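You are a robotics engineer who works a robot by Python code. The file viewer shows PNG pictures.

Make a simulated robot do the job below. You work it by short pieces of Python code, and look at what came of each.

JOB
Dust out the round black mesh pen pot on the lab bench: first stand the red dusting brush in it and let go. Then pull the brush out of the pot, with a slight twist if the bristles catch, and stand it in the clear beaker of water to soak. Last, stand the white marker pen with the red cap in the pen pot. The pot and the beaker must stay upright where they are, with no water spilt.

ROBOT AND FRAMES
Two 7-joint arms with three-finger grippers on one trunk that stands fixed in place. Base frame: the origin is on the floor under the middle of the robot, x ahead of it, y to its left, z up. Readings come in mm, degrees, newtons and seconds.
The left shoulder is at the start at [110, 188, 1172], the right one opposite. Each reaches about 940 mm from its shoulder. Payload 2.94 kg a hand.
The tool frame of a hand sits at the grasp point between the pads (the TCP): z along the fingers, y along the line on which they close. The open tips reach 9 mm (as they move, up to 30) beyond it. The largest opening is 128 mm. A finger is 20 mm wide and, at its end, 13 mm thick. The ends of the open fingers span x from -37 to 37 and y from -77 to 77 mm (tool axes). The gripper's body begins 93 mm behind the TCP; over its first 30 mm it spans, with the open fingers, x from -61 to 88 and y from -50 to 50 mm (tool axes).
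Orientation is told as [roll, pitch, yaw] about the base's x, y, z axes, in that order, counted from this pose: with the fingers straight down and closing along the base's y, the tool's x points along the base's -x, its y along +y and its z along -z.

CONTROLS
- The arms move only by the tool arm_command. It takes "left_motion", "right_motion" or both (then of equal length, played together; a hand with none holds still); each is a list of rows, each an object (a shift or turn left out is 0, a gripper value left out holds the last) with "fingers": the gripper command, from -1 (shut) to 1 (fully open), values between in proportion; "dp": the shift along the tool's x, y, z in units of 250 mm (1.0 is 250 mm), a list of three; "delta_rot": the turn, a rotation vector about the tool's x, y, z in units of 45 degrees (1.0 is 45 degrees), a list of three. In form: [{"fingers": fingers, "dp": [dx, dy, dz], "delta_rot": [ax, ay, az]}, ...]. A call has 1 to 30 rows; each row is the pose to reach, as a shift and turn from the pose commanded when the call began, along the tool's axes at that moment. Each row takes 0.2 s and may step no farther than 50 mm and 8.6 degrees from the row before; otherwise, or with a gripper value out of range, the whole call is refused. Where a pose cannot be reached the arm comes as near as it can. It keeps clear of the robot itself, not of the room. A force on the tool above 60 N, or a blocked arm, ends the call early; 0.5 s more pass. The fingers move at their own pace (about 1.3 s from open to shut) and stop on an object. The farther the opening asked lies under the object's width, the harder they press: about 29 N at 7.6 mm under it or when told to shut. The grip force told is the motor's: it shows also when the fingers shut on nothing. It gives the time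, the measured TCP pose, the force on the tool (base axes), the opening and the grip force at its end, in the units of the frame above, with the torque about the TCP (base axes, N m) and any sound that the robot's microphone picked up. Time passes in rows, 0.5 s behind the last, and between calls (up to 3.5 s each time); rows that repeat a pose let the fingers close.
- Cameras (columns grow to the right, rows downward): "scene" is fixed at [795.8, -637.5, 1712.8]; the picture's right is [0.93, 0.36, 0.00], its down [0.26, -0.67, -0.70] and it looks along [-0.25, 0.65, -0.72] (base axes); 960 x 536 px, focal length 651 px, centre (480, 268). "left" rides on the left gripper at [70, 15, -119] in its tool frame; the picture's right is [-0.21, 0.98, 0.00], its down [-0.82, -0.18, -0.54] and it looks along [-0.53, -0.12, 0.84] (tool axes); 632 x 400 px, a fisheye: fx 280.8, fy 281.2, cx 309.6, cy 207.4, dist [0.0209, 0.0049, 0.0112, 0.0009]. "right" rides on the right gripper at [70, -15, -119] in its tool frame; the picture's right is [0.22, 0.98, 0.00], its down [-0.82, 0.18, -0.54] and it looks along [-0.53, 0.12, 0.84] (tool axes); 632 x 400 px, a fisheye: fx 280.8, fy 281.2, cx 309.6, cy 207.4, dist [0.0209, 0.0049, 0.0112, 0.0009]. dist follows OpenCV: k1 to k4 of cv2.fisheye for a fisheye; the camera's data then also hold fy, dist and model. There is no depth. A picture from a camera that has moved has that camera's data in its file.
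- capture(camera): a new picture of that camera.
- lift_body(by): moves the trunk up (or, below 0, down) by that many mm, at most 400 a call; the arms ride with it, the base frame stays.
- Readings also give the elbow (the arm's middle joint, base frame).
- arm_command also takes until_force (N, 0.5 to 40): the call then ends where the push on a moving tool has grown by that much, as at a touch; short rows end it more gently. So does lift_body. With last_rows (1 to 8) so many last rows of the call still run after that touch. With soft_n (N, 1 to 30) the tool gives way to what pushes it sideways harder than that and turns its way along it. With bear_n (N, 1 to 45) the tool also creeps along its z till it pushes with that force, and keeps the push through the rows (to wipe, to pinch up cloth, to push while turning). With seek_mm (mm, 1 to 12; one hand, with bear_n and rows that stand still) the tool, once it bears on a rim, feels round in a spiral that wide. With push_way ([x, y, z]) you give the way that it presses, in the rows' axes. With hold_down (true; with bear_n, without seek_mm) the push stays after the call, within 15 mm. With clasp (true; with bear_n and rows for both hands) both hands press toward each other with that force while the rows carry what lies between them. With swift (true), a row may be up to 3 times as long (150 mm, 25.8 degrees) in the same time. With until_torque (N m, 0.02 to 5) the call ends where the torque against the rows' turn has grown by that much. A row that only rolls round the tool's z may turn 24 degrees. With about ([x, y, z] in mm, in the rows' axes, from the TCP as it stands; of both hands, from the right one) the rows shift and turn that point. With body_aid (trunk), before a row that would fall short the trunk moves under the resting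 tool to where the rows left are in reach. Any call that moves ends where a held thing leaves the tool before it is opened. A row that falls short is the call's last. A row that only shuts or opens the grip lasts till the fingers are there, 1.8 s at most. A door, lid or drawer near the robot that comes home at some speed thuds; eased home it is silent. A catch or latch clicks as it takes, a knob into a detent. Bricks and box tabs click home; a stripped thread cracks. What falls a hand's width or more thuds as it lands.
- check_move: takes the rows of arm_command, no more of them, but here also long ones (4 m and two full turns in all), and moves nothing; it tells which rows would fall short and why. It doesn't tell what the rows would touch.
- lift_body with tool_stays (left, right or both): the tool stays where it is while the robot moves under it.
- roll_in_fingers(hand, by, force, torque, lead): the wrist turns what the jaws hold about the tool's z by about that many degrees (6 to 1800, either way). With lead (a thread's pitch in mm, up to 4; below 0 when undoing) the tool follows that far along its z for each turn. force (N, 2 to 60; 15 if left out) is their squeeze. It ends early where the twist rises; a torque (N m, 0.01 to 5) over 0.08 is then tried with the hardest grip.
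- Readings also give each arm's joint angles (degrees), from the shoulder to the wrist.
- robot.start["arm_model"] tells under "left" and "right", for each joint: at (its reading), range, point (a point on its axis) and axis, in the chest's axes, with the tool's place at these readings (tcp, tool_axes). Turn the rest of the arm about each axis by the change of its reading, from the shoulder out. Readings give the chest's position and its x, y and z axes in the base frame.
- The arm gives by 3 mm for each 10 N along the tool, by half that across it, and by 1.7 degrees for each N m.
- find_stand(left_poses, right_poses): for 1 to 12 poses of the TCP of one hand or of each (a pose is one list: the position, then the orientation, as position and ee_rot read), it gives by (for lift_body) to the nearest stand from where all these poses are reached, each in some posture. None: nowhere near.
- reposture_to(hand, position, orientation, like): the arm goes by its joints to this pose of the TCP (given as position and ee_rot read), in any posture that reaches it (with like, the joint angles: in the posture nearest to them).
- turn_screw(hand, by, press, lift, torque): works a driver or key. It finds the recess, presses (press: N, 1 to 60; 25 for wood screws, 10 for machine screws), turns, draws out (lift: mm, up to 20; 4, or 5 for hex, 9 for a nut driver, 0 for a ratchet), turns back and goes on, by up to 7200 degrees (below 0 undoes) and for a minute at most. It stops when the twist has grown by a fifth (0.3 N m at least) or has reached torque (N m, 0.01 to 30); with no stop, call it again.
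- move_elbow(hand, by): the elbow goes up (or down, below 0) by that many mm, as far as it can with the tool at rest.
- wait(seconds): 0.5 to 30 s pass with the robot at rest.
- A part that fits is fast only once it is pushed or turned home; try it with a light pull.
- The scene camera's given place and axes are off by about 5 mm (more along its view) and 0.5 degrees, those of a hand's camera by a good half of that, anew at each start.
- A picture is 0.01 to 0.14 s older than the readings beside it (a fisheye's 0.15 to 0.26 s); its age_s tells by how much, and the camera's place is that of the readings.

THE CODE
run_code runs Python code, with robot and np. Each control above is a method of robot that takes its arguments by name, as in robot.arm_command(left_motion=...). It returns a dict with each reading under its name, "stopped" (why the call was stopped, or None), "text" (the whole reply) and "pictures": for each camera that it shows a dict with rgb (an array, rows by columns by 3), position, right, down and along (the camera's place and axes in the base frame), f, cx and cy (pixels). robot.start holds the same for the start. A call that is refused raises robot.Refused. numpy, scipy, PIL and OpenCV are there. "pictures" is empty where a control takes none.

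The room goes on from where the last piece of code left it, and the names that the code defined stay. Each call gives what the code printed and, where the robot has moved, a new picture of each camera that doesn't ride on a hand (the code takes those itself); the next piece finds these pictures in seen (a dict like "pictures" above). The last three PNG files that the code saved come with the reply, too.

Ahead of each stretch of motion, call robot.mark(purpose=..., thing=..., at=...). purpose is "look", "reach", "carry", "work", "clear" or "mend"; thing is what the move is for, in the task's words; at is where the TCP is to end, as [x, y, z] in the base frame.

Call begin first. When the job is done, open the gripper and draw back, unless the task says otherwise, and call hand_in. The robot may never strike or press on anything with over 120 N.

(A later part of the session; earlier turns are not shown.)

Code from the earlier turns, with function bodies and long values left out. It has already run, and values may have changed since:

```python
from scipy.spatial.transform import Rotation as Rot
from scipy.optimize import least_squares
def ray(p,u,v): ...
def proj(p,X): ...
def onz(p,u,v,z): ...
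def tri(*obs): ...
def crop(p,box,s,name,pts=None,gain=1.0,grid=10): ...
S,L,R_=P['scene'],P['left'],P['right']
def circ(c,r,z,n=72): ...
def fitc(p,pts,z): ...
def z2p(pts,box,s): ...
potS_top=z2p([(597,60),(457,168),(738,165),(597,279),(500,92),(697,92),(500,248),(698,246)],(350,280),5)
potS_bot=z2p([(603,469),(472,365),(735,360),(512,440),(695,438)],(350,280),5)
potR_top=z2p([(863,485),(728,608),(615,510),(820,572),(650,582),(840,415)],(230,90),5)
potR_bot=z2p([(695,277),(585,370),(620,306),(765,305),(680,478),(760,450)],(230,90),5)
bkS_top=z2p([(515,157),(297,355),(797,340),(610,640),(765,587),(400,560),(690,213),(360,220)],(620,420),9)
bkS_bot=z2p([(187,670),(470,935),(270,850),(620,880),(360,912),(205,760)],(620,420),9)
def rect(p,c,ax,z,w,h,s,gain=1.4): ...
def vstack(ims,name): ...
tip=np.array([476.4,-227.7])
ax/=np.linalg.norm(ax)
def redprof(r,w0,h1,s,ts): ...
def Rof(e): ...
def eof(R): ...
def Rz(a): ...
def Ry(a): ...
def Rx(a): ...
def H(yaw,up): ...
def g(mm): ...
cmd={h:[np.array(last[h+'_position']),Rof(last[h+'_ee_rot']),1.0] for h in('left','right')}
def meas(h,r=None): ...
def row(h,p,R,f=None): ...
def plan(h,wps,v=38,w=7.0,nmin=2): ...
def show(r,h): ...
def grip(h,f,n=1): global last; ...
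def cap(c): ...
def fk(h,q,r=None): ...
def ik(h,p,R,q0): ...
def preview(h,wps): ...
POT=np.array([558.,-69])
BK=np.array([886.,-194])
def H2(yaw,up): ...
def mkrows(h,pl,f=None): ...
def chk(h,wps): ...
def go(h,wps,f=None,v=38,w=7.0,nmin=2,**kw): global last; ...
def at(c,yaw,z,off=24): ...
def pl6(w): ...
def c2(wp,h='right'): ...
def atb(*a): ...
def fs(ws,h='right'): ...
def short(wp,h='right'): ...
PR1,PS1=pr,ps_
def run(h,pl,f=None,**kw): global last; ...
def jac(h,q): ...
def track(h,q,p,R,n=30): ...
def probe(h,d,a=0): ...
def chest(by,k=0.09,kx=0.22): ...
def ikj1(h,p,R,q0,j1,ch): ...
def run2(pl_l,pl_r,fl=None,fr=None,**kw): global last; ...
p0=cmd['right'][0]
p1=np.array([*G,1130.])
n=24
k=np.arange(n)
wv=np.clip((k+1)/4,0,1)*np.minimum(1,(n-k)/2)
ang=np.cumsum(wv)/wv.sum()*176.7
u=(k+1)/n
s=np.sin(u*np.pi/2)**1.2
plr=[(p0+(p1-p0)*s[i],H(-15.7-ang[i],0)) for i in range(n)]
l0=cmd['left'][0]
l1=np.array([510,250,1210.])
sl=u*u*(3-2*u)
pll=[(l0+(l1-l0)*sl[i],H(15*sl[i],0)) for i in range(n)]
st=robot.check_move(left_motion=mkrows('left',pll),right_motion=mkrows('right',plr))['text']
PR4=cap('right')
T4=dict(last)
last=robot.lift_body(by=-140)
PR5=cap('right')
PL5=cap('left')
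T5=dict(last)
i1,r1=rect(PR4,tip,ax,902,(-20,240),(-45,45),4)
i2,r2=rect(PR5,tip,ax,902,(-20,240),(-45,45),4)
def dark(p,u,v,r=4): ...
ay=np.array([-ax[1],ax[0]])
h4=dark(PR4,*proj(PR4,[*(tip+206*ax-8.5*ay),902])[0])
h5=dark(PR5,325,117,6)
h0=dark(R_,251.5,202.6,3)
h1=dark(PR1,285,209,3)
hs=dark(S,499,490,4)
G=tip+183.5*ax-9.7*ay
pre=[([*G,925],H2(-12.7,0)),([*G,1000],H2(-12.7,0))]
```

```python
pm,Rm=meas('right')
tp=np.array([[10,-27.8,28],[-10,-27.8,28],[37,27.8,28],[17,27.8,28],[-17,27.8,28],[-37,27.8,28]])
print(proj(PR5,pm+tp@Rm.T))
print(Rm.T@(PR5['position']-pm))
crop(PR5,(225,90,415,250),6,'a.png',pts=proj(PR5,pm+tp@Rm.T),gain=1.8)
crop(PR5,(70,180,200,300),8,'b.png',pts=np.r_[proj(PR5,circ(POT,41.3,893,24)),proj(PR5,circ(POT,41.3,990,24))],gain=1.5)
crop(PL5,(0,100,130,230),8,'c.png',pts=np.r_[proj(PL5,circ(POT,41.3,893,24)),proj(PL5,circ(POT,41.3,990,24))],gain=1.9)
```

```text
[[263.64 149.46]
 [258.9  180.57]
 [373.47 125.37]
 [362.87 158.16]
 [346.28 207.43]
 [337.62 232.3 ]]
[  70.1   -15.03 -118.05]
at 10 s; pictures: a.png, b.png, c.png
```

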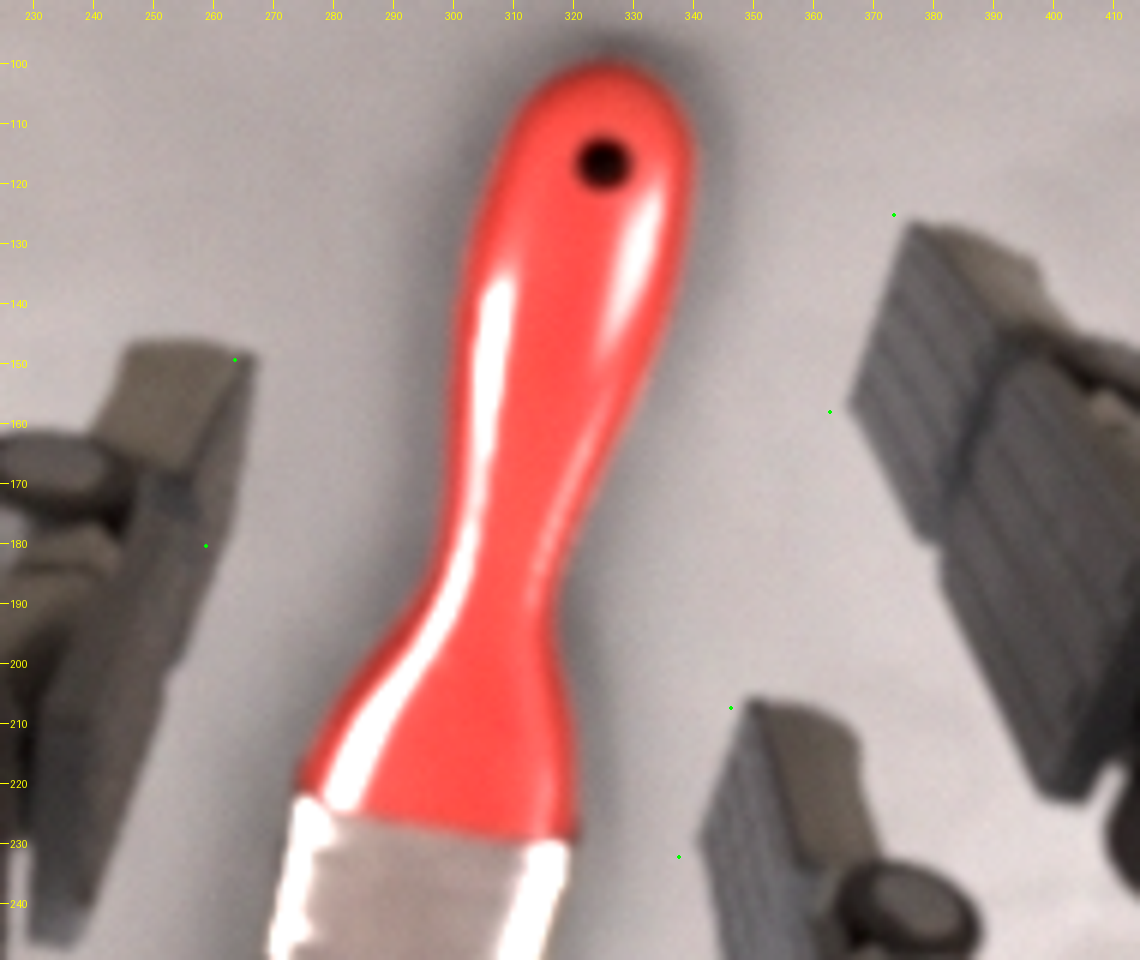

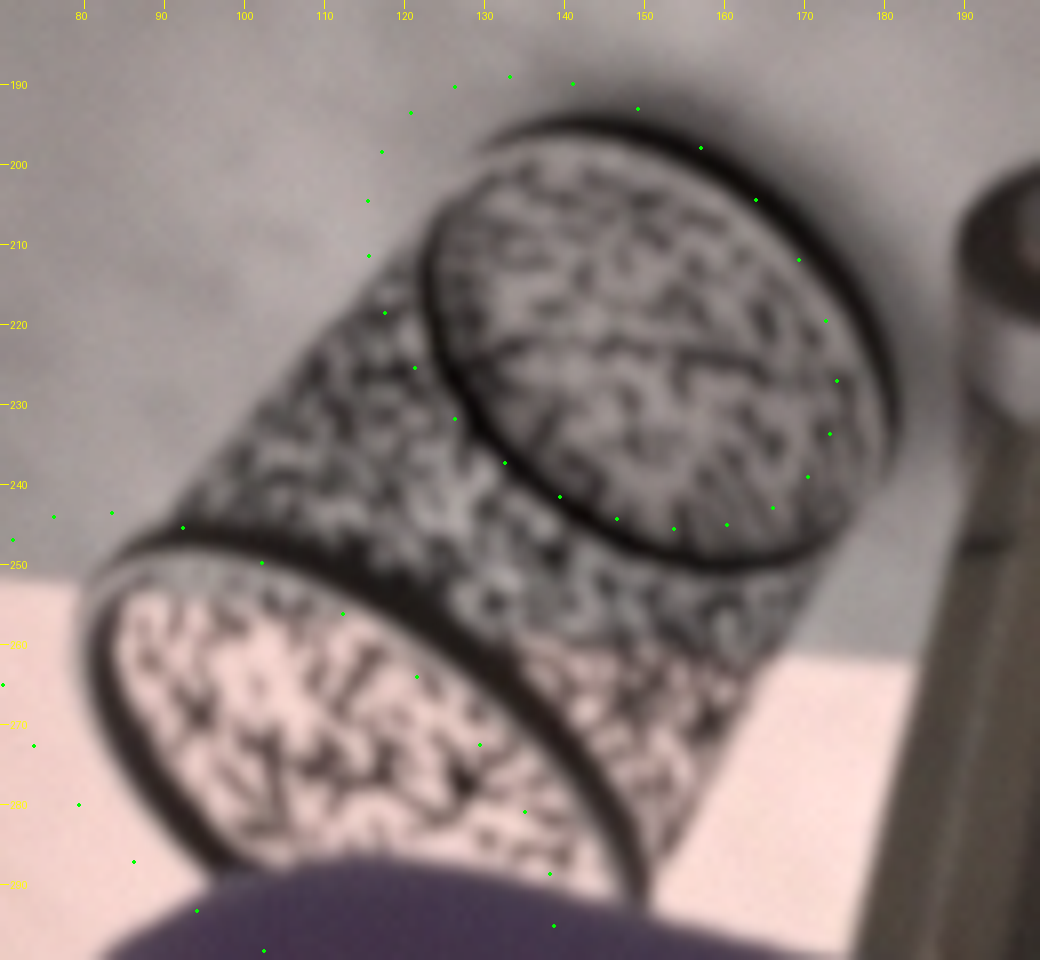

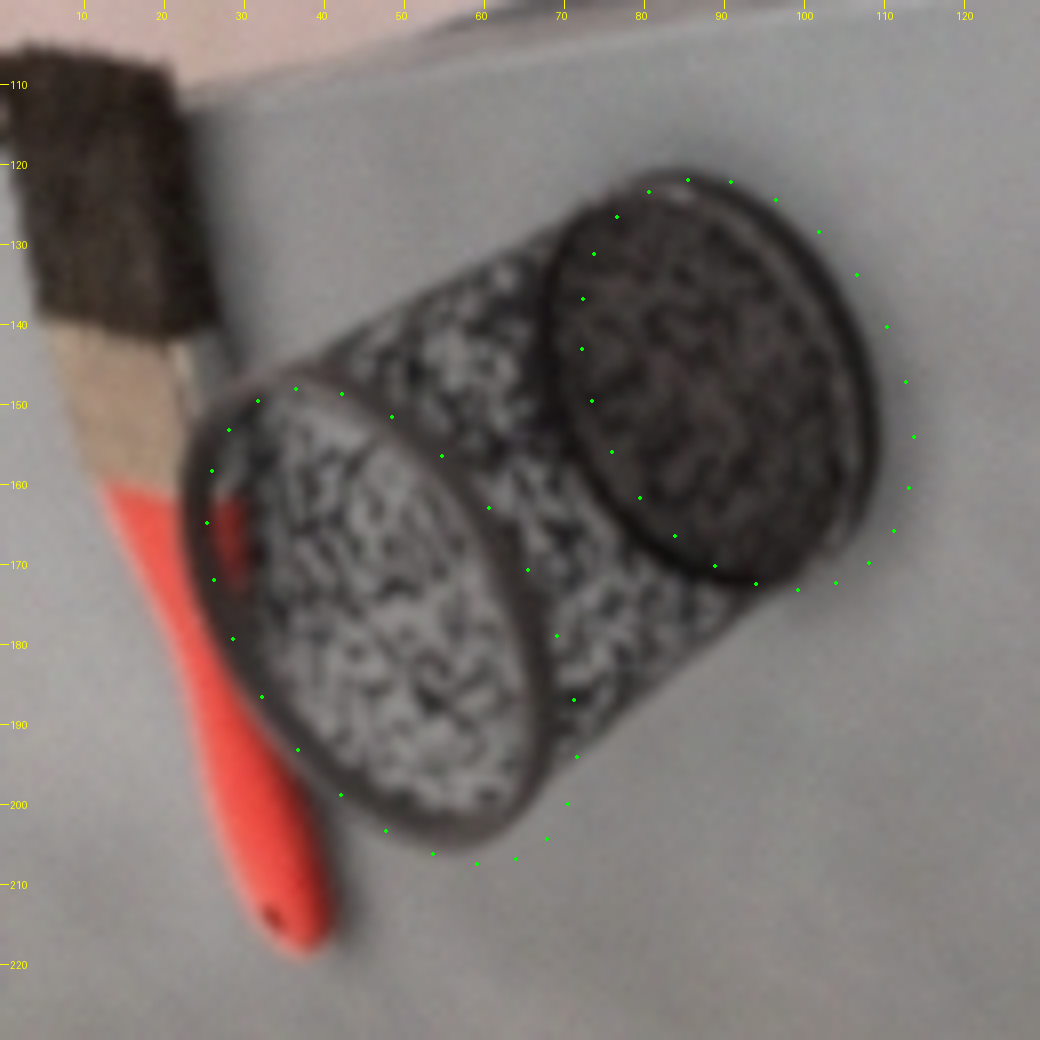

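```python
def corr(p,c,e=None):
    A=np.c_[p['right'],p['down'],p['along']];q=dict(p)
    pos=p['position']+A@c[:3];A=A@Rot.from_rotvec(c[3:6],degrees=True).as_matrix()
    if e is not None: pos=pos+e[:3];A=A@Rot.from_rotvec(e[3:6],degrees=True).as_matrix()
    q['position']=pos;q['right'],q['down'],q['along']=A.T;return q
pics={'S':(S,0),'R0':(R_,1),'R1':(PR1,1),'R4':(PR4,1),'R5':(PR5,1),'L0':(L,2),'L5':(PL5,2)}
def bp(p,t,w): return tuple(proj(p,[*(tip+t*ax+w*ay),902])[0])
pobs={'hole':[('S',hs),('R0',h0),('R1',h1),('R4',h4),('R5',(325.1,116.5)),('L5',(33.6,214))],
 'c1':[('S',(388,400.5)),('R0',(307.5,111.5)),('R1',(317.5,100)),('R5',(263.5,283)),('L0',(158.5,178)),('L5',(21.3,107.6))],
 'c2':[('S',(364,426.5)),('R0',(280.5,99)),('R1',(285.5,95)),('R5',(303,288)),('L0',(138,179.5))],
 'cup1':[('S',(634.9,187.9)),('L5',(362,283.5)),('R1',(555.5,225.5))],
 'cup2':[('S',(649.3,162.6)),('L5',(418,287.5)),('R1',(576,226))],
 'corner':[('S',(566.5,98.5)),('R0',(596.5,206.5)),('L0',(580,106))]}
cobs=[('S',0,potS_bot),('S',1,potS_top),('R0',0,potR_bot),('R0',1,potR_top),
 ('R5',0,z2p([(590,113),(760,180),(870,310),(903,415),(720,577),(560,515),(445,390),(415,280)],(70,180),8)),
 ('R5',1,z2p([(200,522),(78,640),(110,760),(200,880),(400,578),(560,710),(652,880)],(70,180),8)),
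 ('L5',0,z2p([(675,168),(800,240),(882,430),(760,593),(620,520),(538,330)],(0,100),8)),
 ('L5',1,z2p([(285,370),(180,510),(255,720),(450,850),(555,710),(470,480)],(0,100),8)),
 ('L0',0,z2p([(275,74),(364,152),(290,222),(200,145)],(160,160),4)),
 ('L0',1,z2p([(250,339),(325,272),(300,322),(185,320)],(160,160),4)),
 ('S',2,bkS_bot),('S',3,bkS_top),('R0',2,z2p([(215,877),(170,893),(270,896)],(230,90),5)),('L0',2,z2p([(290,557),(330,572)],(160,160),4)),('L0',3,z2p([(218,690),(280,733),(324,710),(245,669)],(160,160),4))]
tipobs=z2p([(257,354),(228,535),(911,220),(848,404),(750,697),(698,840)],(225,90),6)
pm5,Rm5=meas('right',T5);pn=list(pobs);kn=list(pics)
def res(x):
    C=x[:18].reshape(3,6);E=x[18:18+6*len(kn)].reshape(-1,6);o=18+6*len(kn);X=x[o:o+3*len(pn)].reshape(-1,3);y=x[o+3*len(pn):]
    Q={k:corr(pics[k][0],C[pics[k][1]],E[i]) for i,k in enumerate(kn)}
    r=[C[0]/[4,4,7,.4,.4,.4],C[1]/[2.3,2.3,3.5,.25,.25,.25],C[2]/[2.3,2.3,3.5,.25,.25,.25],(E/[1,1,1,.12,.12,.12]).ravel()]
    for i,n in enumerate(pn):
        for k,uv in pobs[n]: r.append((proj(Q[k],X[i])[0]-uv)/(0.5 if n=='hole' else 1.0))
    cs=[(y[0:2],y[2],y[3]+2),(y[0:2],y[2],y[4]),(y[5:7],y[7],y[3]+1),(y[5:7],y[7]+.4,y[8])]
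    for k,j,pts in cobs:
        pp=proj(Q[k],circ(*cs[j],n=180));pts=np.array(pts);i=np.argmin(np.linalg.norm(pp[None]-pts[:,None],axis=2),1)
        t=pp[(i+1)%180]-pp[i-1];t/=np.linalg.norm(t,axis=1)[:,None];d=pts-pp[i];r.append((t[:,0]*d[:,1]-t[:,1]*d[:,0])/1.0)
    t2=tp.copy();t2[:,2]=y[9];r.append((proj(corr(PR5,C[1]),pm5+t2@Rm5.T)-tipobs).ravel()/.8)
    return np.concatenate(r)
x0=np.r_[np.zeros(18+6*len(kn)),np.concatenate([tri(*[(pics[k][0],*uv) for k,uv in pobs[n]])[0] for n in pn]),558,-72,41,893,990,886,-194,35,987,28]
sol=least_squares(res,x0,loss='soft_l1',diff_step=None);x=sol.x;o=18+6*len(kn)
CC=dict(zip(('scene','right','left'),x[:18].reshape(3,6)));print(CC);print(x[18:o].reshape(-1,6));print(dict(zip(pn,x[o:o+3*len(pn)].reshape(-1,3))));print(x[-10:],np.sqrt(np.mean(sol.fun**2)))
print(np.sqrt(np.diag(np.linalg.inv(sol.jac.T@sol.jac)))[-10:])
```

```text
{'scene': array([-1.94,  0.53, -7.36, -0.15, -0.25,  0.17]), 'right': array([-2.05,  1.08, -1.29,  0.27, -0.03, -0.07]), 'left': array([-0.09, -1.46,  1.77,  0.16, -0.29, -0.08])}
[[-0.07 -0.13  0.05 -0.01 -0.02  0.01]
 [-0.27 -0.71 -0.37  0.06 -0.03  0.02]
 [ 0.08  0.51 -0.28  0.01  0.05 -0.03]
 [-0.68 -0.28  0.1  -0.05  0.02  0.01]
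 [ 1.69  0.49  0.98  0.08 -0.04 -0.03]
 [-0.43  0.36 -0.51  0.09  0.01  0.04]
 [ 0.36 -0.25  0.22 -0.05 -0.06 -0.06]]
{'hole': array([ 676.52, -278.42,  907.7 ]), 'c1': array([ 476.3 , -207.43,  903.14]), 'c2': array([ 465.2 , -257.3 ,  904.32]), 'cup1': array([718.17, 328.66, 964.46]), 'cup2': array([728.01, 413.59, 964.75]), 'corner': array([486.66, 712.81, 880.5 ])}
[ 554.68  -76.21   42.2   895.55  988.46  882.47 -204.23   34.51  988.85   29.57] 0.6292988284697305
[1.11 1.1  0.31 3.22 2.89 1.98 1.65 0.53 3.44 2.75]
at 10 s; pictures: none, as the robot has not moved
```

```python
POT=np.array([554.7,-76.2]);BK=np.array([882.5,-204.2]);G=np.array([654.5,-274.2]);RG=H2(-12.6,0)
def cc(c): return corr(cap(c),CC[c])
robot.mark(purpose='reach',thing='red dusting brush',at=[654.5,-274.2,926.])
r=go('right',[([*G,934],RG)],f=g(48),v=30)
if not r['stopped']:
    r=run('right',[(np.array([*G,z]),RG) for z in np.arange(932,915,-1.5)],until_force=3)
pr=cc('right');crop(pr,(160,40,480,300),3,'a.png',gain=1.4,grid=50)
```

```text
t 11.6 stopped stopped in row 4 (right hand): the arm was blocked (arm near the robot's body); the commanded pose is now the measured one {'position': [656.2, -272.9, 950.8], 'ee_rot': [-0.2, 0.0, 167.5], 'ft_force': [-0.2, -0.3, -0.1], 'ft_torque': [0.02, -0.02, 0.02], 'opening': 47.4, 'grip_force': 0.0, 'joint angles': [161.5, 75.8, -129.4, 87.5, -59.2, 76.8, 42.0], 'elbow': [354.0, -412.9, 1246.0]} [("right joints allow a turn about the tool's z of", [130.0, -10.0]), ('trunk travel left (down, up)', [-264.0, 283.0]), ('chest position', [79.7, 0.5, 1064.1]), ('stops so far', 4), ('stopped in row 4 (right hand)', "the arm was blocked (arm near the robot's body); the commanded pose is now the measured one")]
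at 12 s; pictures: scene, a.png
```

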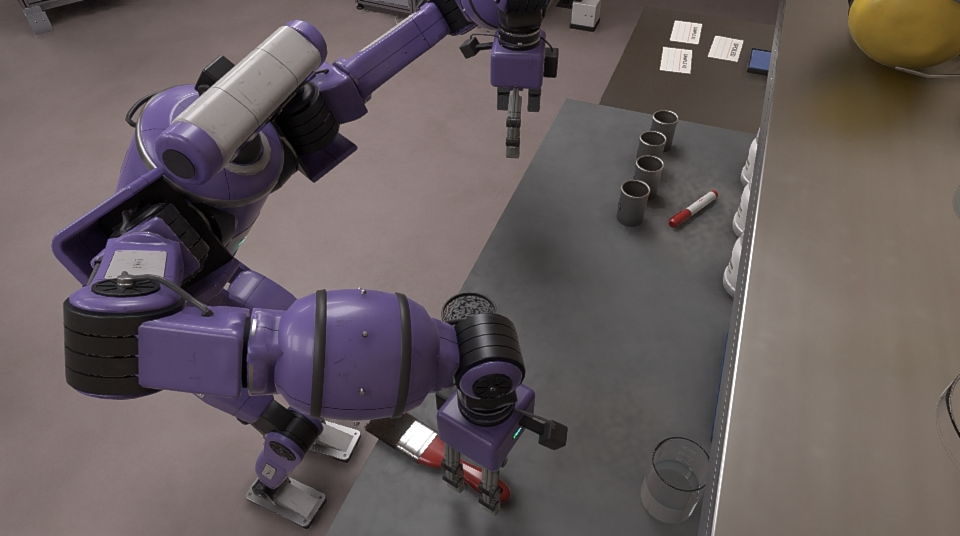

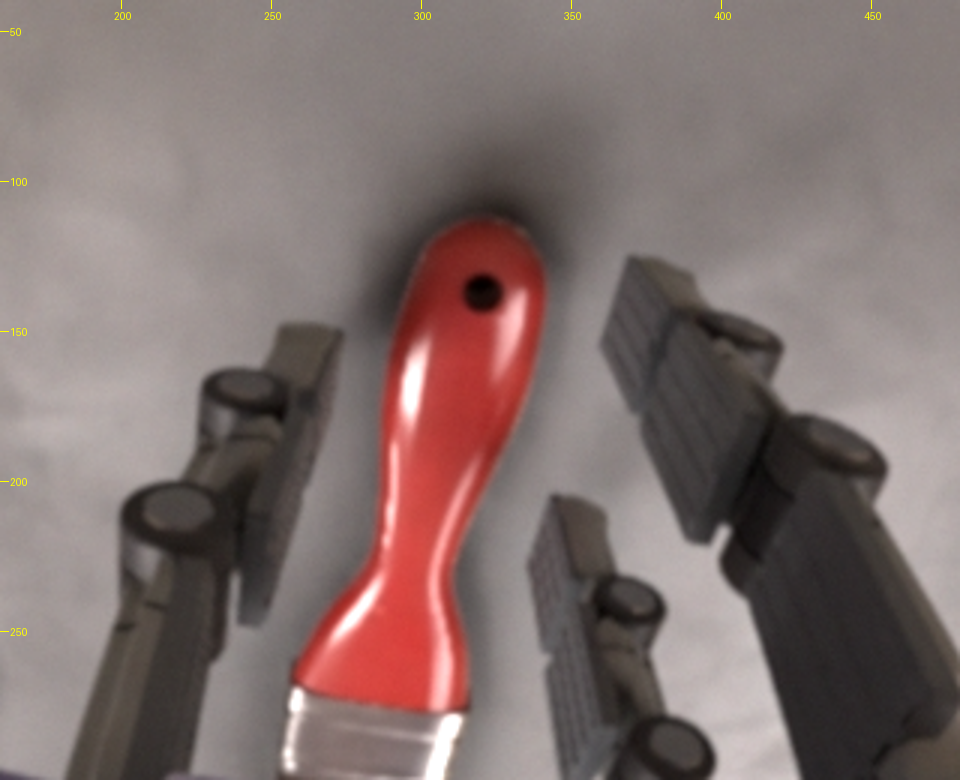

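```python
T6=dict(last);PR6=pr
def trackc(h,q,p,R,ch,n=30,W=None):
    global last
    sv=last;last=ch
    try: return track(h,q,p,R,n)
    finally: last=sv
st0=robot.start
def cmp(h,q0,q1,ch):
    a,b,_=fk(h,np.array(q1),ch);print(h,'real',np.array(q1)-q0,'\n   minnorm',trackc(h,np.array(q0),a,b,ch)-q0)
cmp('left',st0['left_joint angles'],T4['left_joint angles'],st0)
cmp('right',st0['right_joint angles'],[145.8,87.6,-73.1,107.6,-56.2,112.9,-104.4],st0)
cmp('right',T5['right_joint angles'],T6['right_joint angles'],T5)
print(last['left_joint angles'],last['left_position'])
for d in ([0,0,-5],[0,0,-15],[0,0,-26],[0,0,-35],[0,0,-60],[0,0,-100],[0,0,-200],[0,0,100],[0,0,200],[-200,0,0],[150,0,0],[0,200,0],[0,-200,0]): probe('right',d)
p0,Rc=cmd['right'][:2]
for a in (10,20,40,90,170,-90): print(a,short([(p0,Rz(a)@Rc)]))
h6=dark(PR6,320,137,8);print(tri((PR6,*h6),(corr(PR5,CC['right'],x[18+24:18+30]),325.1,116.5),(corr(S,CC['scene']),*hs),(corr(R_,CC['right']),*h0)),onz(PR6,*h6,907.7))
```

```text
left real [ -1.1  13.1 -16.8 -13.8 -14.8   1.5 -19.8] 
   minnorm [-10.95  10.82  -3.38 -14.1  -17.    -3.05 -17.47]
right real [-3.   0.2 -1.5 -0.9 -3.5 -2.3 12.1] 
   minnorm [-1.61  0.36 -3.29 -0.88 -3.32 -2.8  11.74]
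right real [ -0.9   0.5  -7.8   5.6   0.  -10.3   0.4] 
   minnorm [-4.49  2.01 -1.89  5.74 -2.77 -7.94  1.78]
[137.3, 89.8, -63.4, 106.3, 116.6, -114.2, 69.9] [511.1, 248.4, 1100.2]
right [ 0.  0. -5.] 0 OK every row is in reach len 5 [ 161.   76. -129.   88.  -59.   76.   42.]
right [  0.   0. -15.] 0 OK every row is in reach len 15 [ 160.   76. -130.   88.  -60.   75.   42.]
right [  0.   0. -26.] 0 OK every row is in reach len 26 [ 159.   76. -130.   89.  -60.   74.   43.]
right [  0.   0. -35.] 0 OK every row is in reach len 35 [ 159.   76. -130.   89.  -60.   73.   43.]
right [  0.   0. -60.] 0 OK every row is in reach len 60 [ 156.   75. -131.   90.  -61.   69.   43.]
right [   0.    0. -100.] 0 OK every row is in reach len 100 [ 153.   74. -131.   91.  -62.   65.   44.]
right [   0.    0. -200.] 0 row 1 (row 1:  body; short by 101.0 mm and 0.0 degrees len 99 [ 153.   74. -131.   91.  -62.   65.   44.]
right [  0.   0. 100.] 0 OK every row is in reach len 100 [ 169.   74. -127.   80.  -56.   89.   39.]
right [  0.   0. 200.] 0 OK every row is in reach len 200 [ 173.   69. -125.   66.  -53.  101.   34.]
right [-200.    0.    0.] 0 OK every row is in reach len 200 [ 181.  104. -133.  128.  -71.   87.   64.]
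right [150.   0.   0.] 0 row 1 (row 1:  body; short by 86.0 mm and 0.0 degrees len 64 [ 154.   67. -127.   70.  -55.   79.   34.]
right [  0. 200.   0.] 0 OK every row is in reach len 200 [ 160.   55. -123.   87.  -52.   72.   59.]
right [   0. -200.    0.] 0 OK every row is in reach len 200 [ 158.   87. -132.   69.  -62.   83.   16.]
10 OK every row is in reach
20 OK every row is in reach
40 OK every row is in reach
90 OK every row is in reach
170 OK every row is in reach
-90 OK every row is in reach
(array([ 676.85, -278.44,  909.98]), array([0.7 , 0.27, 0.77, 0.27])) [ 675.51 -278.12  907.7 ]
at 12 s; pictures: scene
```

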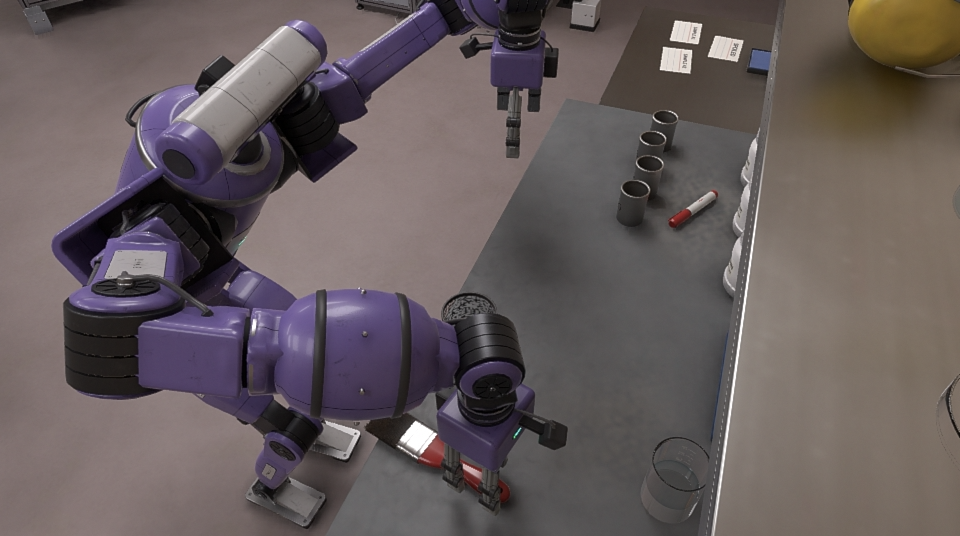

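```python
G=np.array([655.3,-273.9])
robot.mark(purpose='reach',thing='red dusting brush',at=[655.3,-273.9,926.])
r=run('right',[(np.array([*G,z]),RG) for z in [947,942.5,938,934,931,929,927.5,926,924.5,923,921.5,920,918.5,917]],until_force=3)
pr=cc('right');crop(pr,(160,40,480,300),3,'a.png',gain=1.4,grid=50)
```

```text
t 13.6 stopped stopped in row 7 (right hand): the force on the tool changed by as much as was asked; the commanded pose now lies on the row's line, as far along as the tool got {'position': [656.4, -274.9, 930.0], 'ee_rot': [-0.2, 0.0, 167.5], 'ft_force': [0.1, -0.3, 0.6], 'ft_torque': [0.01, 0.01, -0.03], 'opening': 47.4, 'grip_force': 0.1, 'joint angles': [160.6, 75.5, -131.1, 88.6, -59.4, 73.8, 42.0], 'elbow': [361.6, -415.2, 1244.2]} [("right joints allow a turn about the tool's z of", [130.0, 0.0]), ('trunk travel left (down, up)', [-265.0, 282.0]), ('chest position', [79.8, 0.4, 1064.5]), ('stops so far', 4), ('stopped in row 7 (right hand)', "the force on the tool changed by as much as was asked; the commanded pose now lies on the row's line, as far along as the tool got")]
at 14 s; pictures: scene, a.png
```

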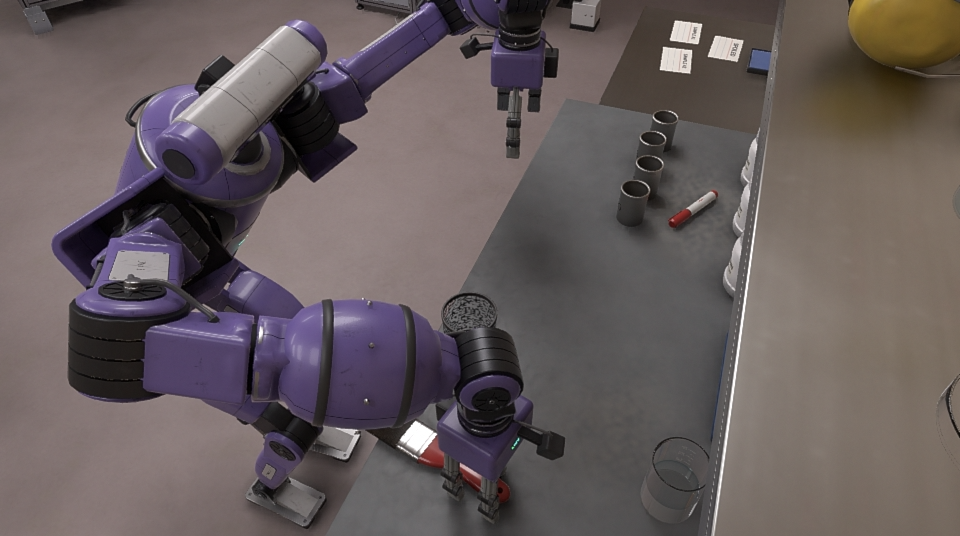

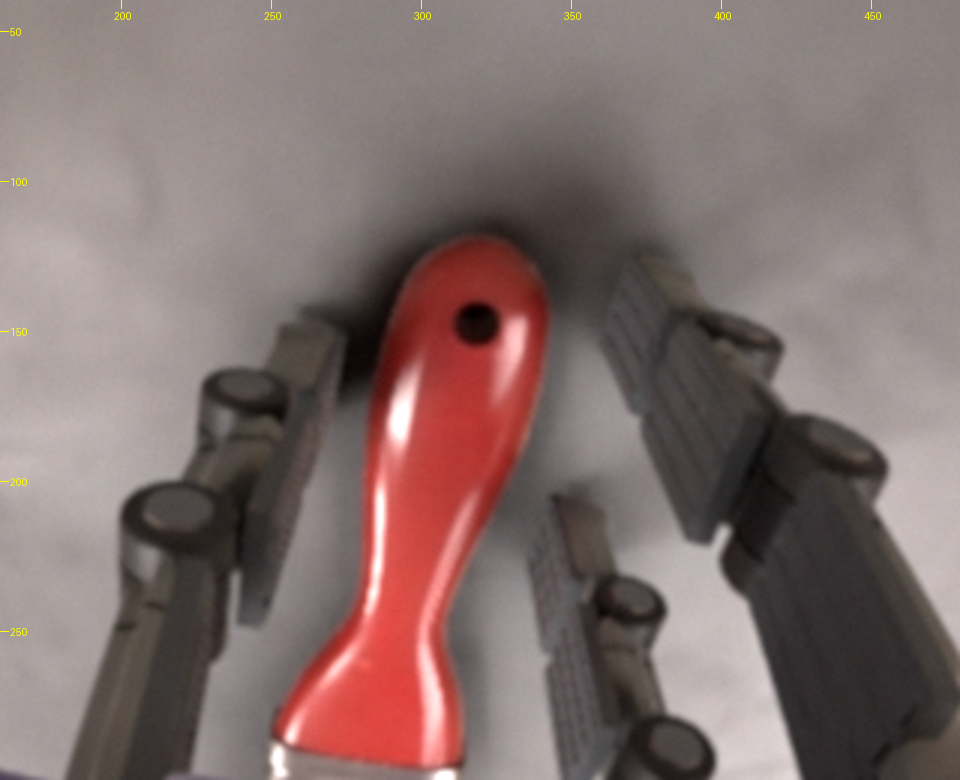

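```python
PR7=pr;h7=dark(PR7,318.5,147.5,9);pm,Rm=meas('right')
Xh=tri((PR7,*h7),(PR6,*h6),(corr(S,CC['scene']),*hs),(corr(R_,CC['right']),*h0),(corr(PL5,CC['left']),33.6,214));print(Xh,Rm.T@(Xh[0]-pm))
cmd['right'][0]=np.array([*G,930.]);cmd['right'][1]=RG
pg=np.array([G[0]-.5,G[1]+.8,931.4])
r=run('right',[(pg,RG)]*4,f=-1.0)
pr=cc('right');crop(pr,(160,40,480,300),3,'a.png',gain=1.4,grid=50)
```

```text
(array([ 676.3 , -278.02,  907.58]), array([0.93, 0.8 , 0.66, 2.13, 1.89])) [20.11 -1.18 22.42]
t 14.4 stopped None {'position': [655.4, -272.8, 929.9], 'ee_rot': [0.2, -0.4, 167.7], 'ft_force': [-0.5, 0.0, 0.6], 'mean force': [0.18, 0.01, 0.18], 'ft_torque': [-0.01, -0.06, 0.0], 'opening': 26.8, 'grip_force': 29.1, 'joint angles': [160.5, 75.2, -131.0, 88.3, -59.1, 74.3, 42.1], 'elbow': [360.9, -412.1, 1245.5]} [("right joints allow a turn about the tool's z of", [130.0, 0.0]), ('trunk travel left (down, up)', [-265.0, 282.0]), ('chest position', [80.0, 0.5, 1064.5]), ('stops so far', 4)]
at 14 s; pictures: scene, a.png
```

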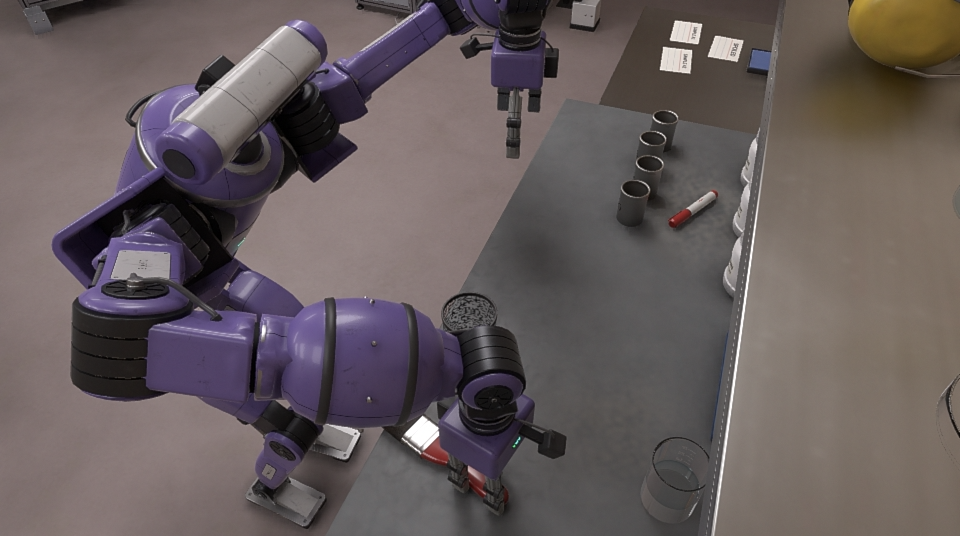

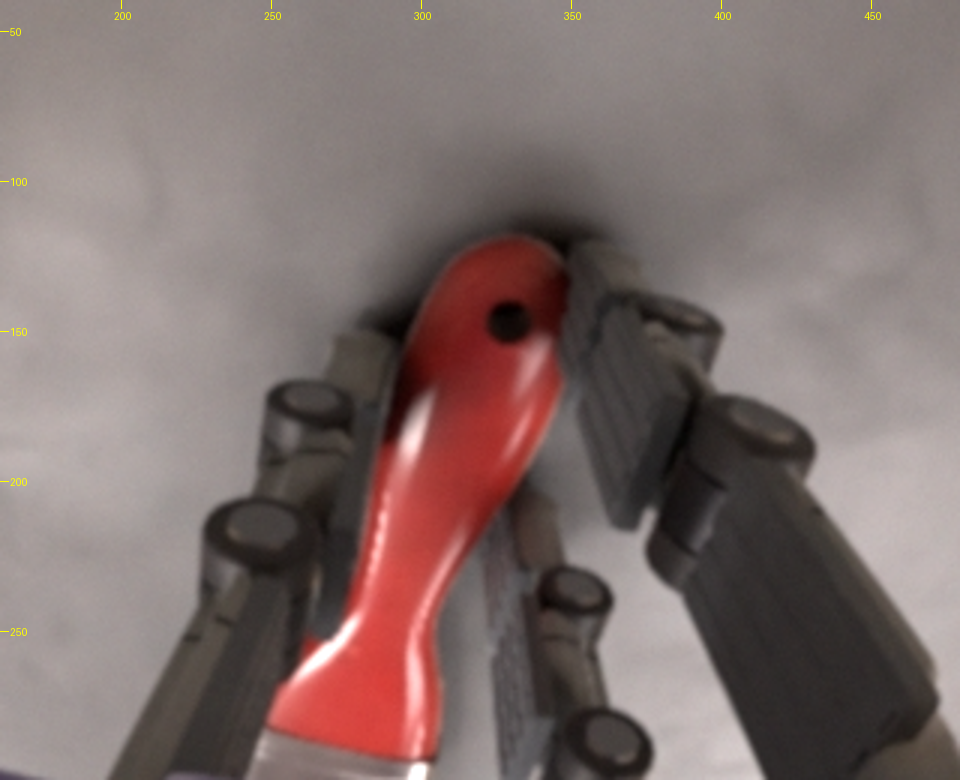

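```python
def toolcam(p,h,r=None):
    pm,Rm=meas(h,r);q=dict(p);q['position']=Rm.T@(p['position']-pm)
    for k in('right','down','along'):q[k]=Rm.T@p[k]
    return q
PR8=pr;tc=toolcam(pr,'right');TC8=tc
i2,r2=rect(tc,[0,0],[1,0],25,(-210,50),(-50,50),4);vstack([i2],'b.png');redprof(r2,-210,50,4,range(-90,30,10))
yp=80
wps=[([G[0],G[1],990],RG),([640,-245,1110],H2(15,30)),([595,-185,1205],H2(55,68)),at(POT,yp,1222,25)]
pl=plan('right',wps);print(len(pl),short(pl))
for p,R in pl: print(p.round(),(p+R@[-190,0,25]).round())
```

```text
-90 w 42.5 c -6.625 | -80 w 36.75 c -5.25 | -70 w 32.5 c -5.875 | -60 w 20.0 c -2.625 | -50 w 20.25 c -3.75 | -40 w 20.5 c -2.625 | -30 w 22.75 c -1.5 | -20 w 26.25 c -0.25 | -10 w 21.25 c 5.25 | 0 w 21.25 c 7.0 | 10 w 26.0 c 4.375 | 20 w 8.5 c -3.625 | 
24 OK every row is in reach
[ 655. -273.  943.] [ 470. -232.  918.]
[ 655. -274.  976.] [ 470. -232.  951.]
[ 655. -274. 1002.] [ 470. -233.  976.]
[ 654. -271. 1025.] [ 469. -238.  990.]
[ 652. -268. 1045.] [ 468. -247.  996.]
[ 650. -263. 1063.] [ 470. -259.  996.]
[ 647. -257. 1080.] [ 476. -270.  993.]
[ 643. -251. 1095.] [ 484. -279.  992.]
[ 640. -245. 1109.] [ 493. -284.  993.]
[ 637. -240. 1123.] [ 501. -287.  997.]
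[ 633. -235. 1137.] [ 509. -288. 1000.]
[ 628. -229. 1150.] [ 519. -287. 1003.]
[ 624. -223. 1162.] [ 530. -283. 1006.]
[ 618. -216. 1173.] [ 540. -276. 1009.]
[ 613. -209. 1184.] [ 550. -266. 1012.]
[ 607. -202. 1193.] [ 558. -254. 1015.]
[ 601. -193. 1200.] [ 564. -239. 1018.]
[ 594. -184. 1206.] [ 568. -222. 1020.]
[ 587. -172. 1210.] [ 570. -202. 1022.]
[ 579. -158. 1214.] [ 570. -177. 1024.]
[ 571. -142. 1218.] [ 568. -149. 1026.]
[ 562. -124. 1220.] [ 564. -117. 1029.]
[ 553. -107. 1222.] [ 557.  -87. 1031.]
[ 550. -101. 1222.] [ 555.  -76. 1032.]
at 14 s; pictures: scene, b.png
```

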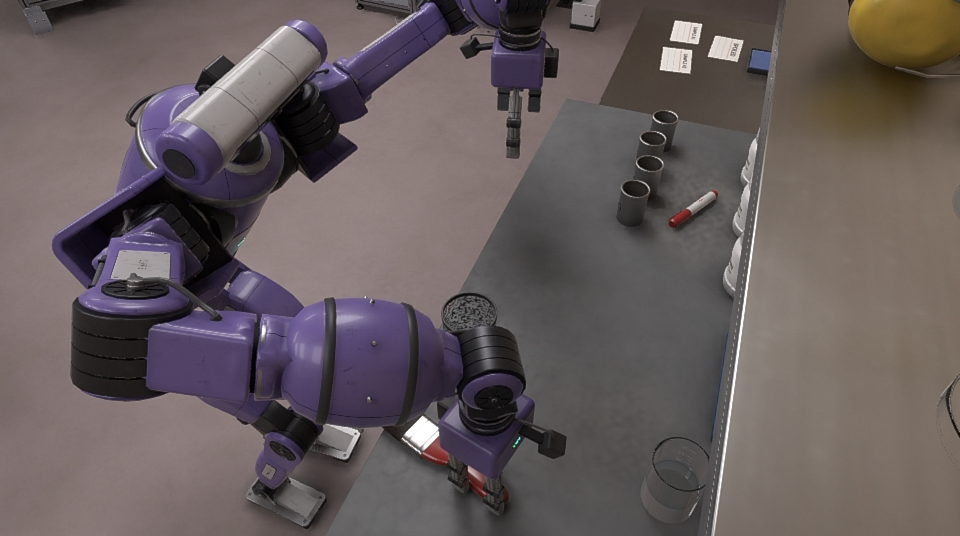

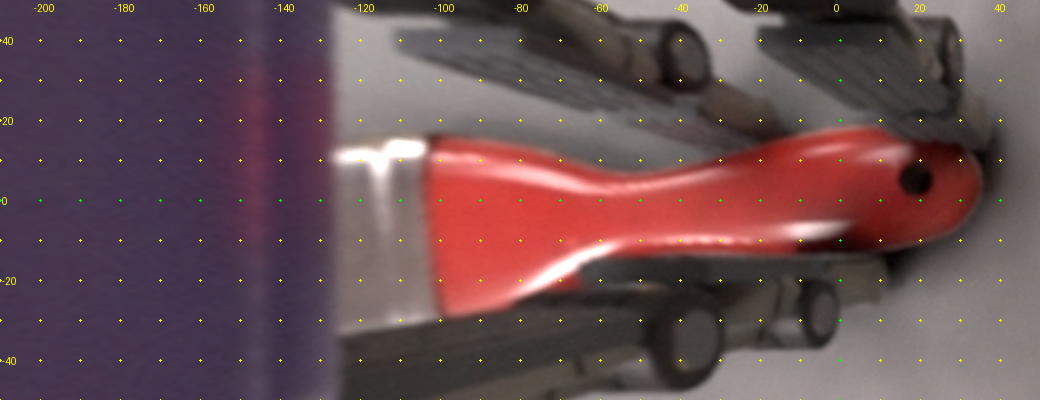

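```python
Rb=Rz(5);tb=np.array([-190,-14.5,26.])   # brush frame and bristle-tip centre in the tool frame
def hold(tipw,yaw,up=90):
    R=H2(yaw,up)@Rb.T;return (np.array(tipw,float)-R@tb,R)
wps=[([G[0],G[1],990],RG),([640,-245,1110],H2(15,30)),([600,-185,1205],H2(55,68)@Rz(-3)),hold([*POT,1025],yp)]
pl=plan('right',wps);st=short(pl);print(len(pl),st)
if st.startswith('OK'):
    robot.mark(purpose='carry',thing='red dusting brush into the pen pot',at=list(map(float,hold([*POT,903],yp)[0])))
    run('right',pl,-1.0)
PR9=cc('right');PS9=cc('scene');PL9=cc('left');T9=dict(last)
crop(PR9,(0,0,632,400),2,'a.png',gain=1.3,grid=50);crop(PL9,(0,0,632,400),2,'b.png',gain=1.5,grid=50)
```

```text
24 OK every row is in reach
t 17.8 stopped stopped in row 15 (right hand): the arm was blocked (arm near the robot's body); the commanded pose is now the measured one {'position': [624.7, -219.8, 1166.3], 'ee_rot': [1.8, 48.7, -143.8], 'ft_force': [0.1, -0.2, -0.7], 'ft_torque': [0.04, -0.02, -0.03], 'opening': 26.8, 'grip_force': 28.6, 'joint angles': [160.8, 103.5, -92.8, 111.5, -71.7, 62.2, 9.4], 'elbow': [234.1, -516.7, 1192.7]} [("right joints allow a turn about the tool's z of", [160.0, -40.0]), ('trunk travel left (down, up)', [-264.0, 283.0]), ('chest position', [80.0, 0.4, 1063.9]), ('stops so far', 5), ('stopped in row 15 (right hand)', "the arm was blocked (arm near the robot's body); the commanded pose is now the measured one")]
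at 18 s; pictures: scene, a.png, b.png
```

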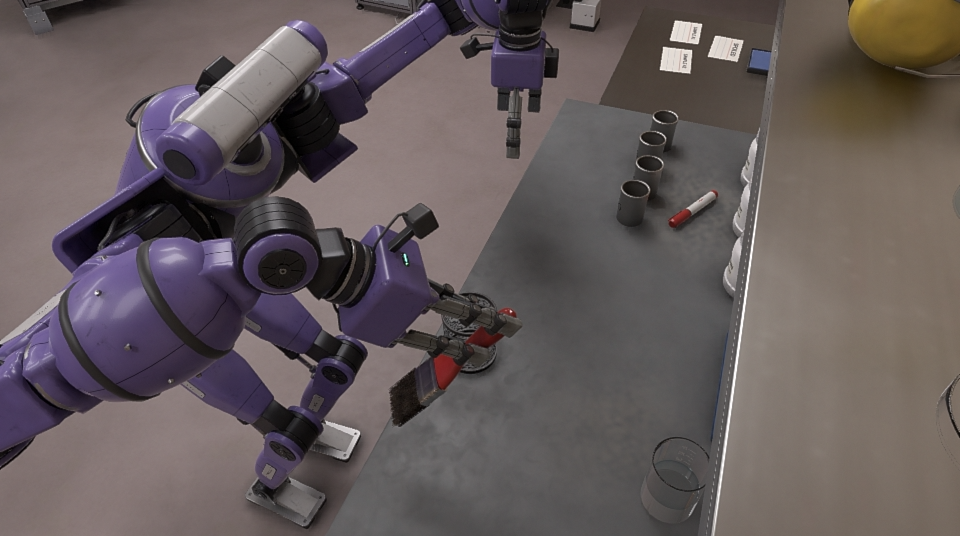

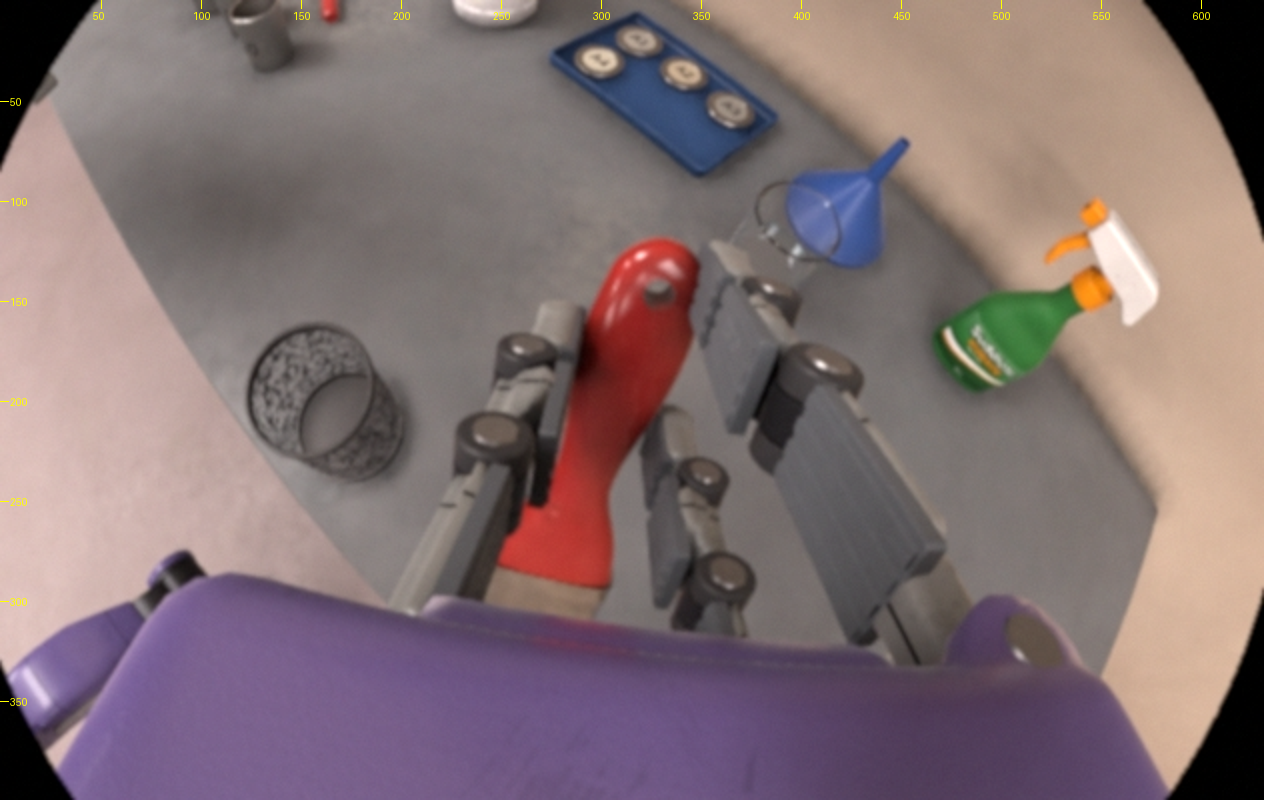

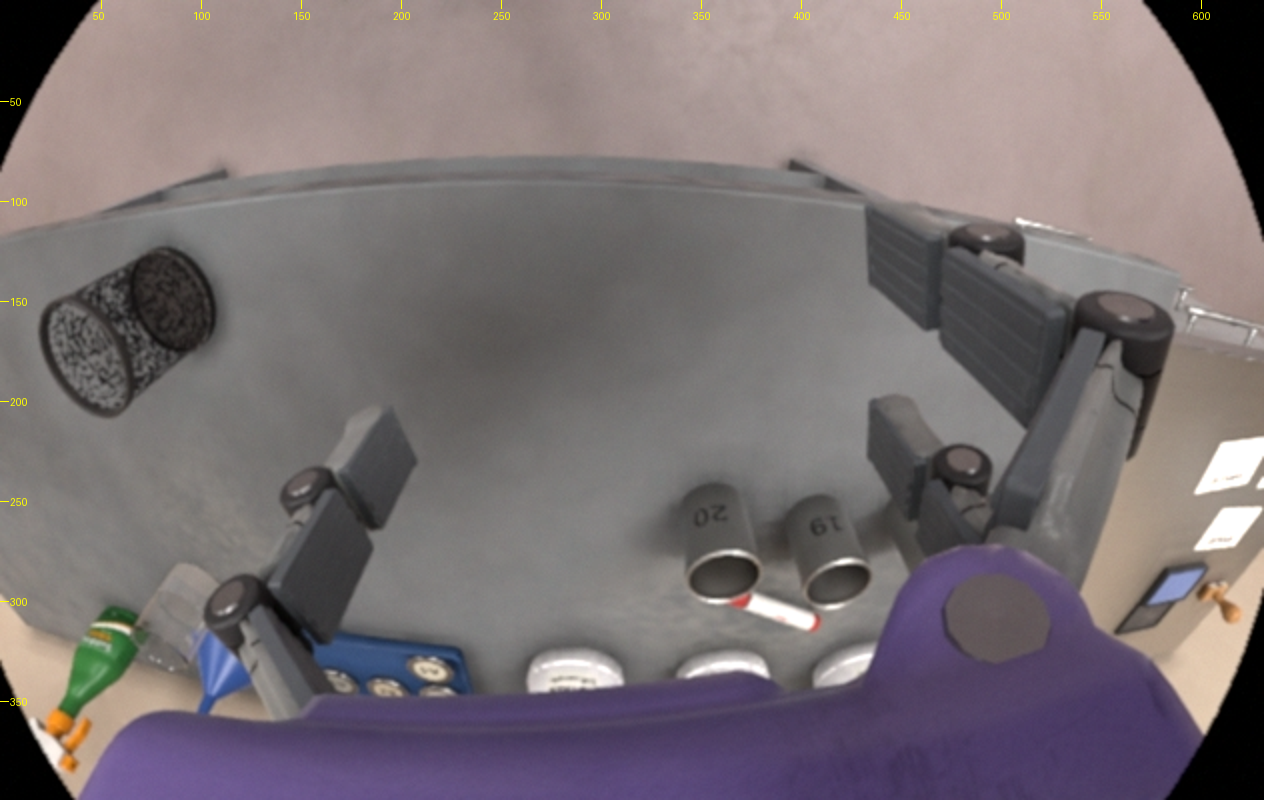

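```python
print(last['left_position'],last['left_ee_rot'],last['left_joint angles'])
wps=[([597,-180,1207],H2(58,71)@Rz(-3)),hold([*POT,1025],yp)]
pl=plan('right',wps);st=short(pl);print(len(pl),st)
if st.startswith('OK'):
    run('right',pl,-1.0)
PR10=cc('right');PS10=cc('scene');PL10=cc('left');T10=dict(last)
crop(PR10,(0,0,632,400),2,'a.png',gain=1.3,grid=50);crop(PL10,(0,0,632,400),2,'b.png',gain=1.5,grid=50)
```

```text
[511.5, 248.3, 1099.9] [0.1, 0.2, 15.0] [137.2, 89.8, -63.4, 106.3, 116.6, -114.3, 69.9]
10 OK every row is in reach
t 18.5 stopped stopped in row 2 (right hand): the arm was blocked (arm near the robot's body); the commanded pose is now the measured one {'position': [624.7, -219.9, 1166.3], 'ee_rot': [1.8, 48.7, -143.8], 'ft_force': [-0.4, -0.2, -0.8], 'ft_torque': [0.01, -0.03, -0.01], 'opening': 26.8, 'grip_force': 28.2, 'joint angles': [160.7, 103.5, -92.6, 111.5, -71.7, 62.1, 9.5], 'elbow': [234.1, -516.7, 1192.7]} [("right joints allow a turn about the tool's z of", [160.0, -10.0]), ('trunk travel left (down, up)', [-264.0, 283.0]), ('chest position', [80.0, 0.5, 1064.0]), ('stops so far', 6), ('stopped in row 2 (right hand)', "the arm was blocked (arm near the robot's body); the commanded pose is now the measured one")]
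at 18 s; pictures: scene, a.png, b.png
```

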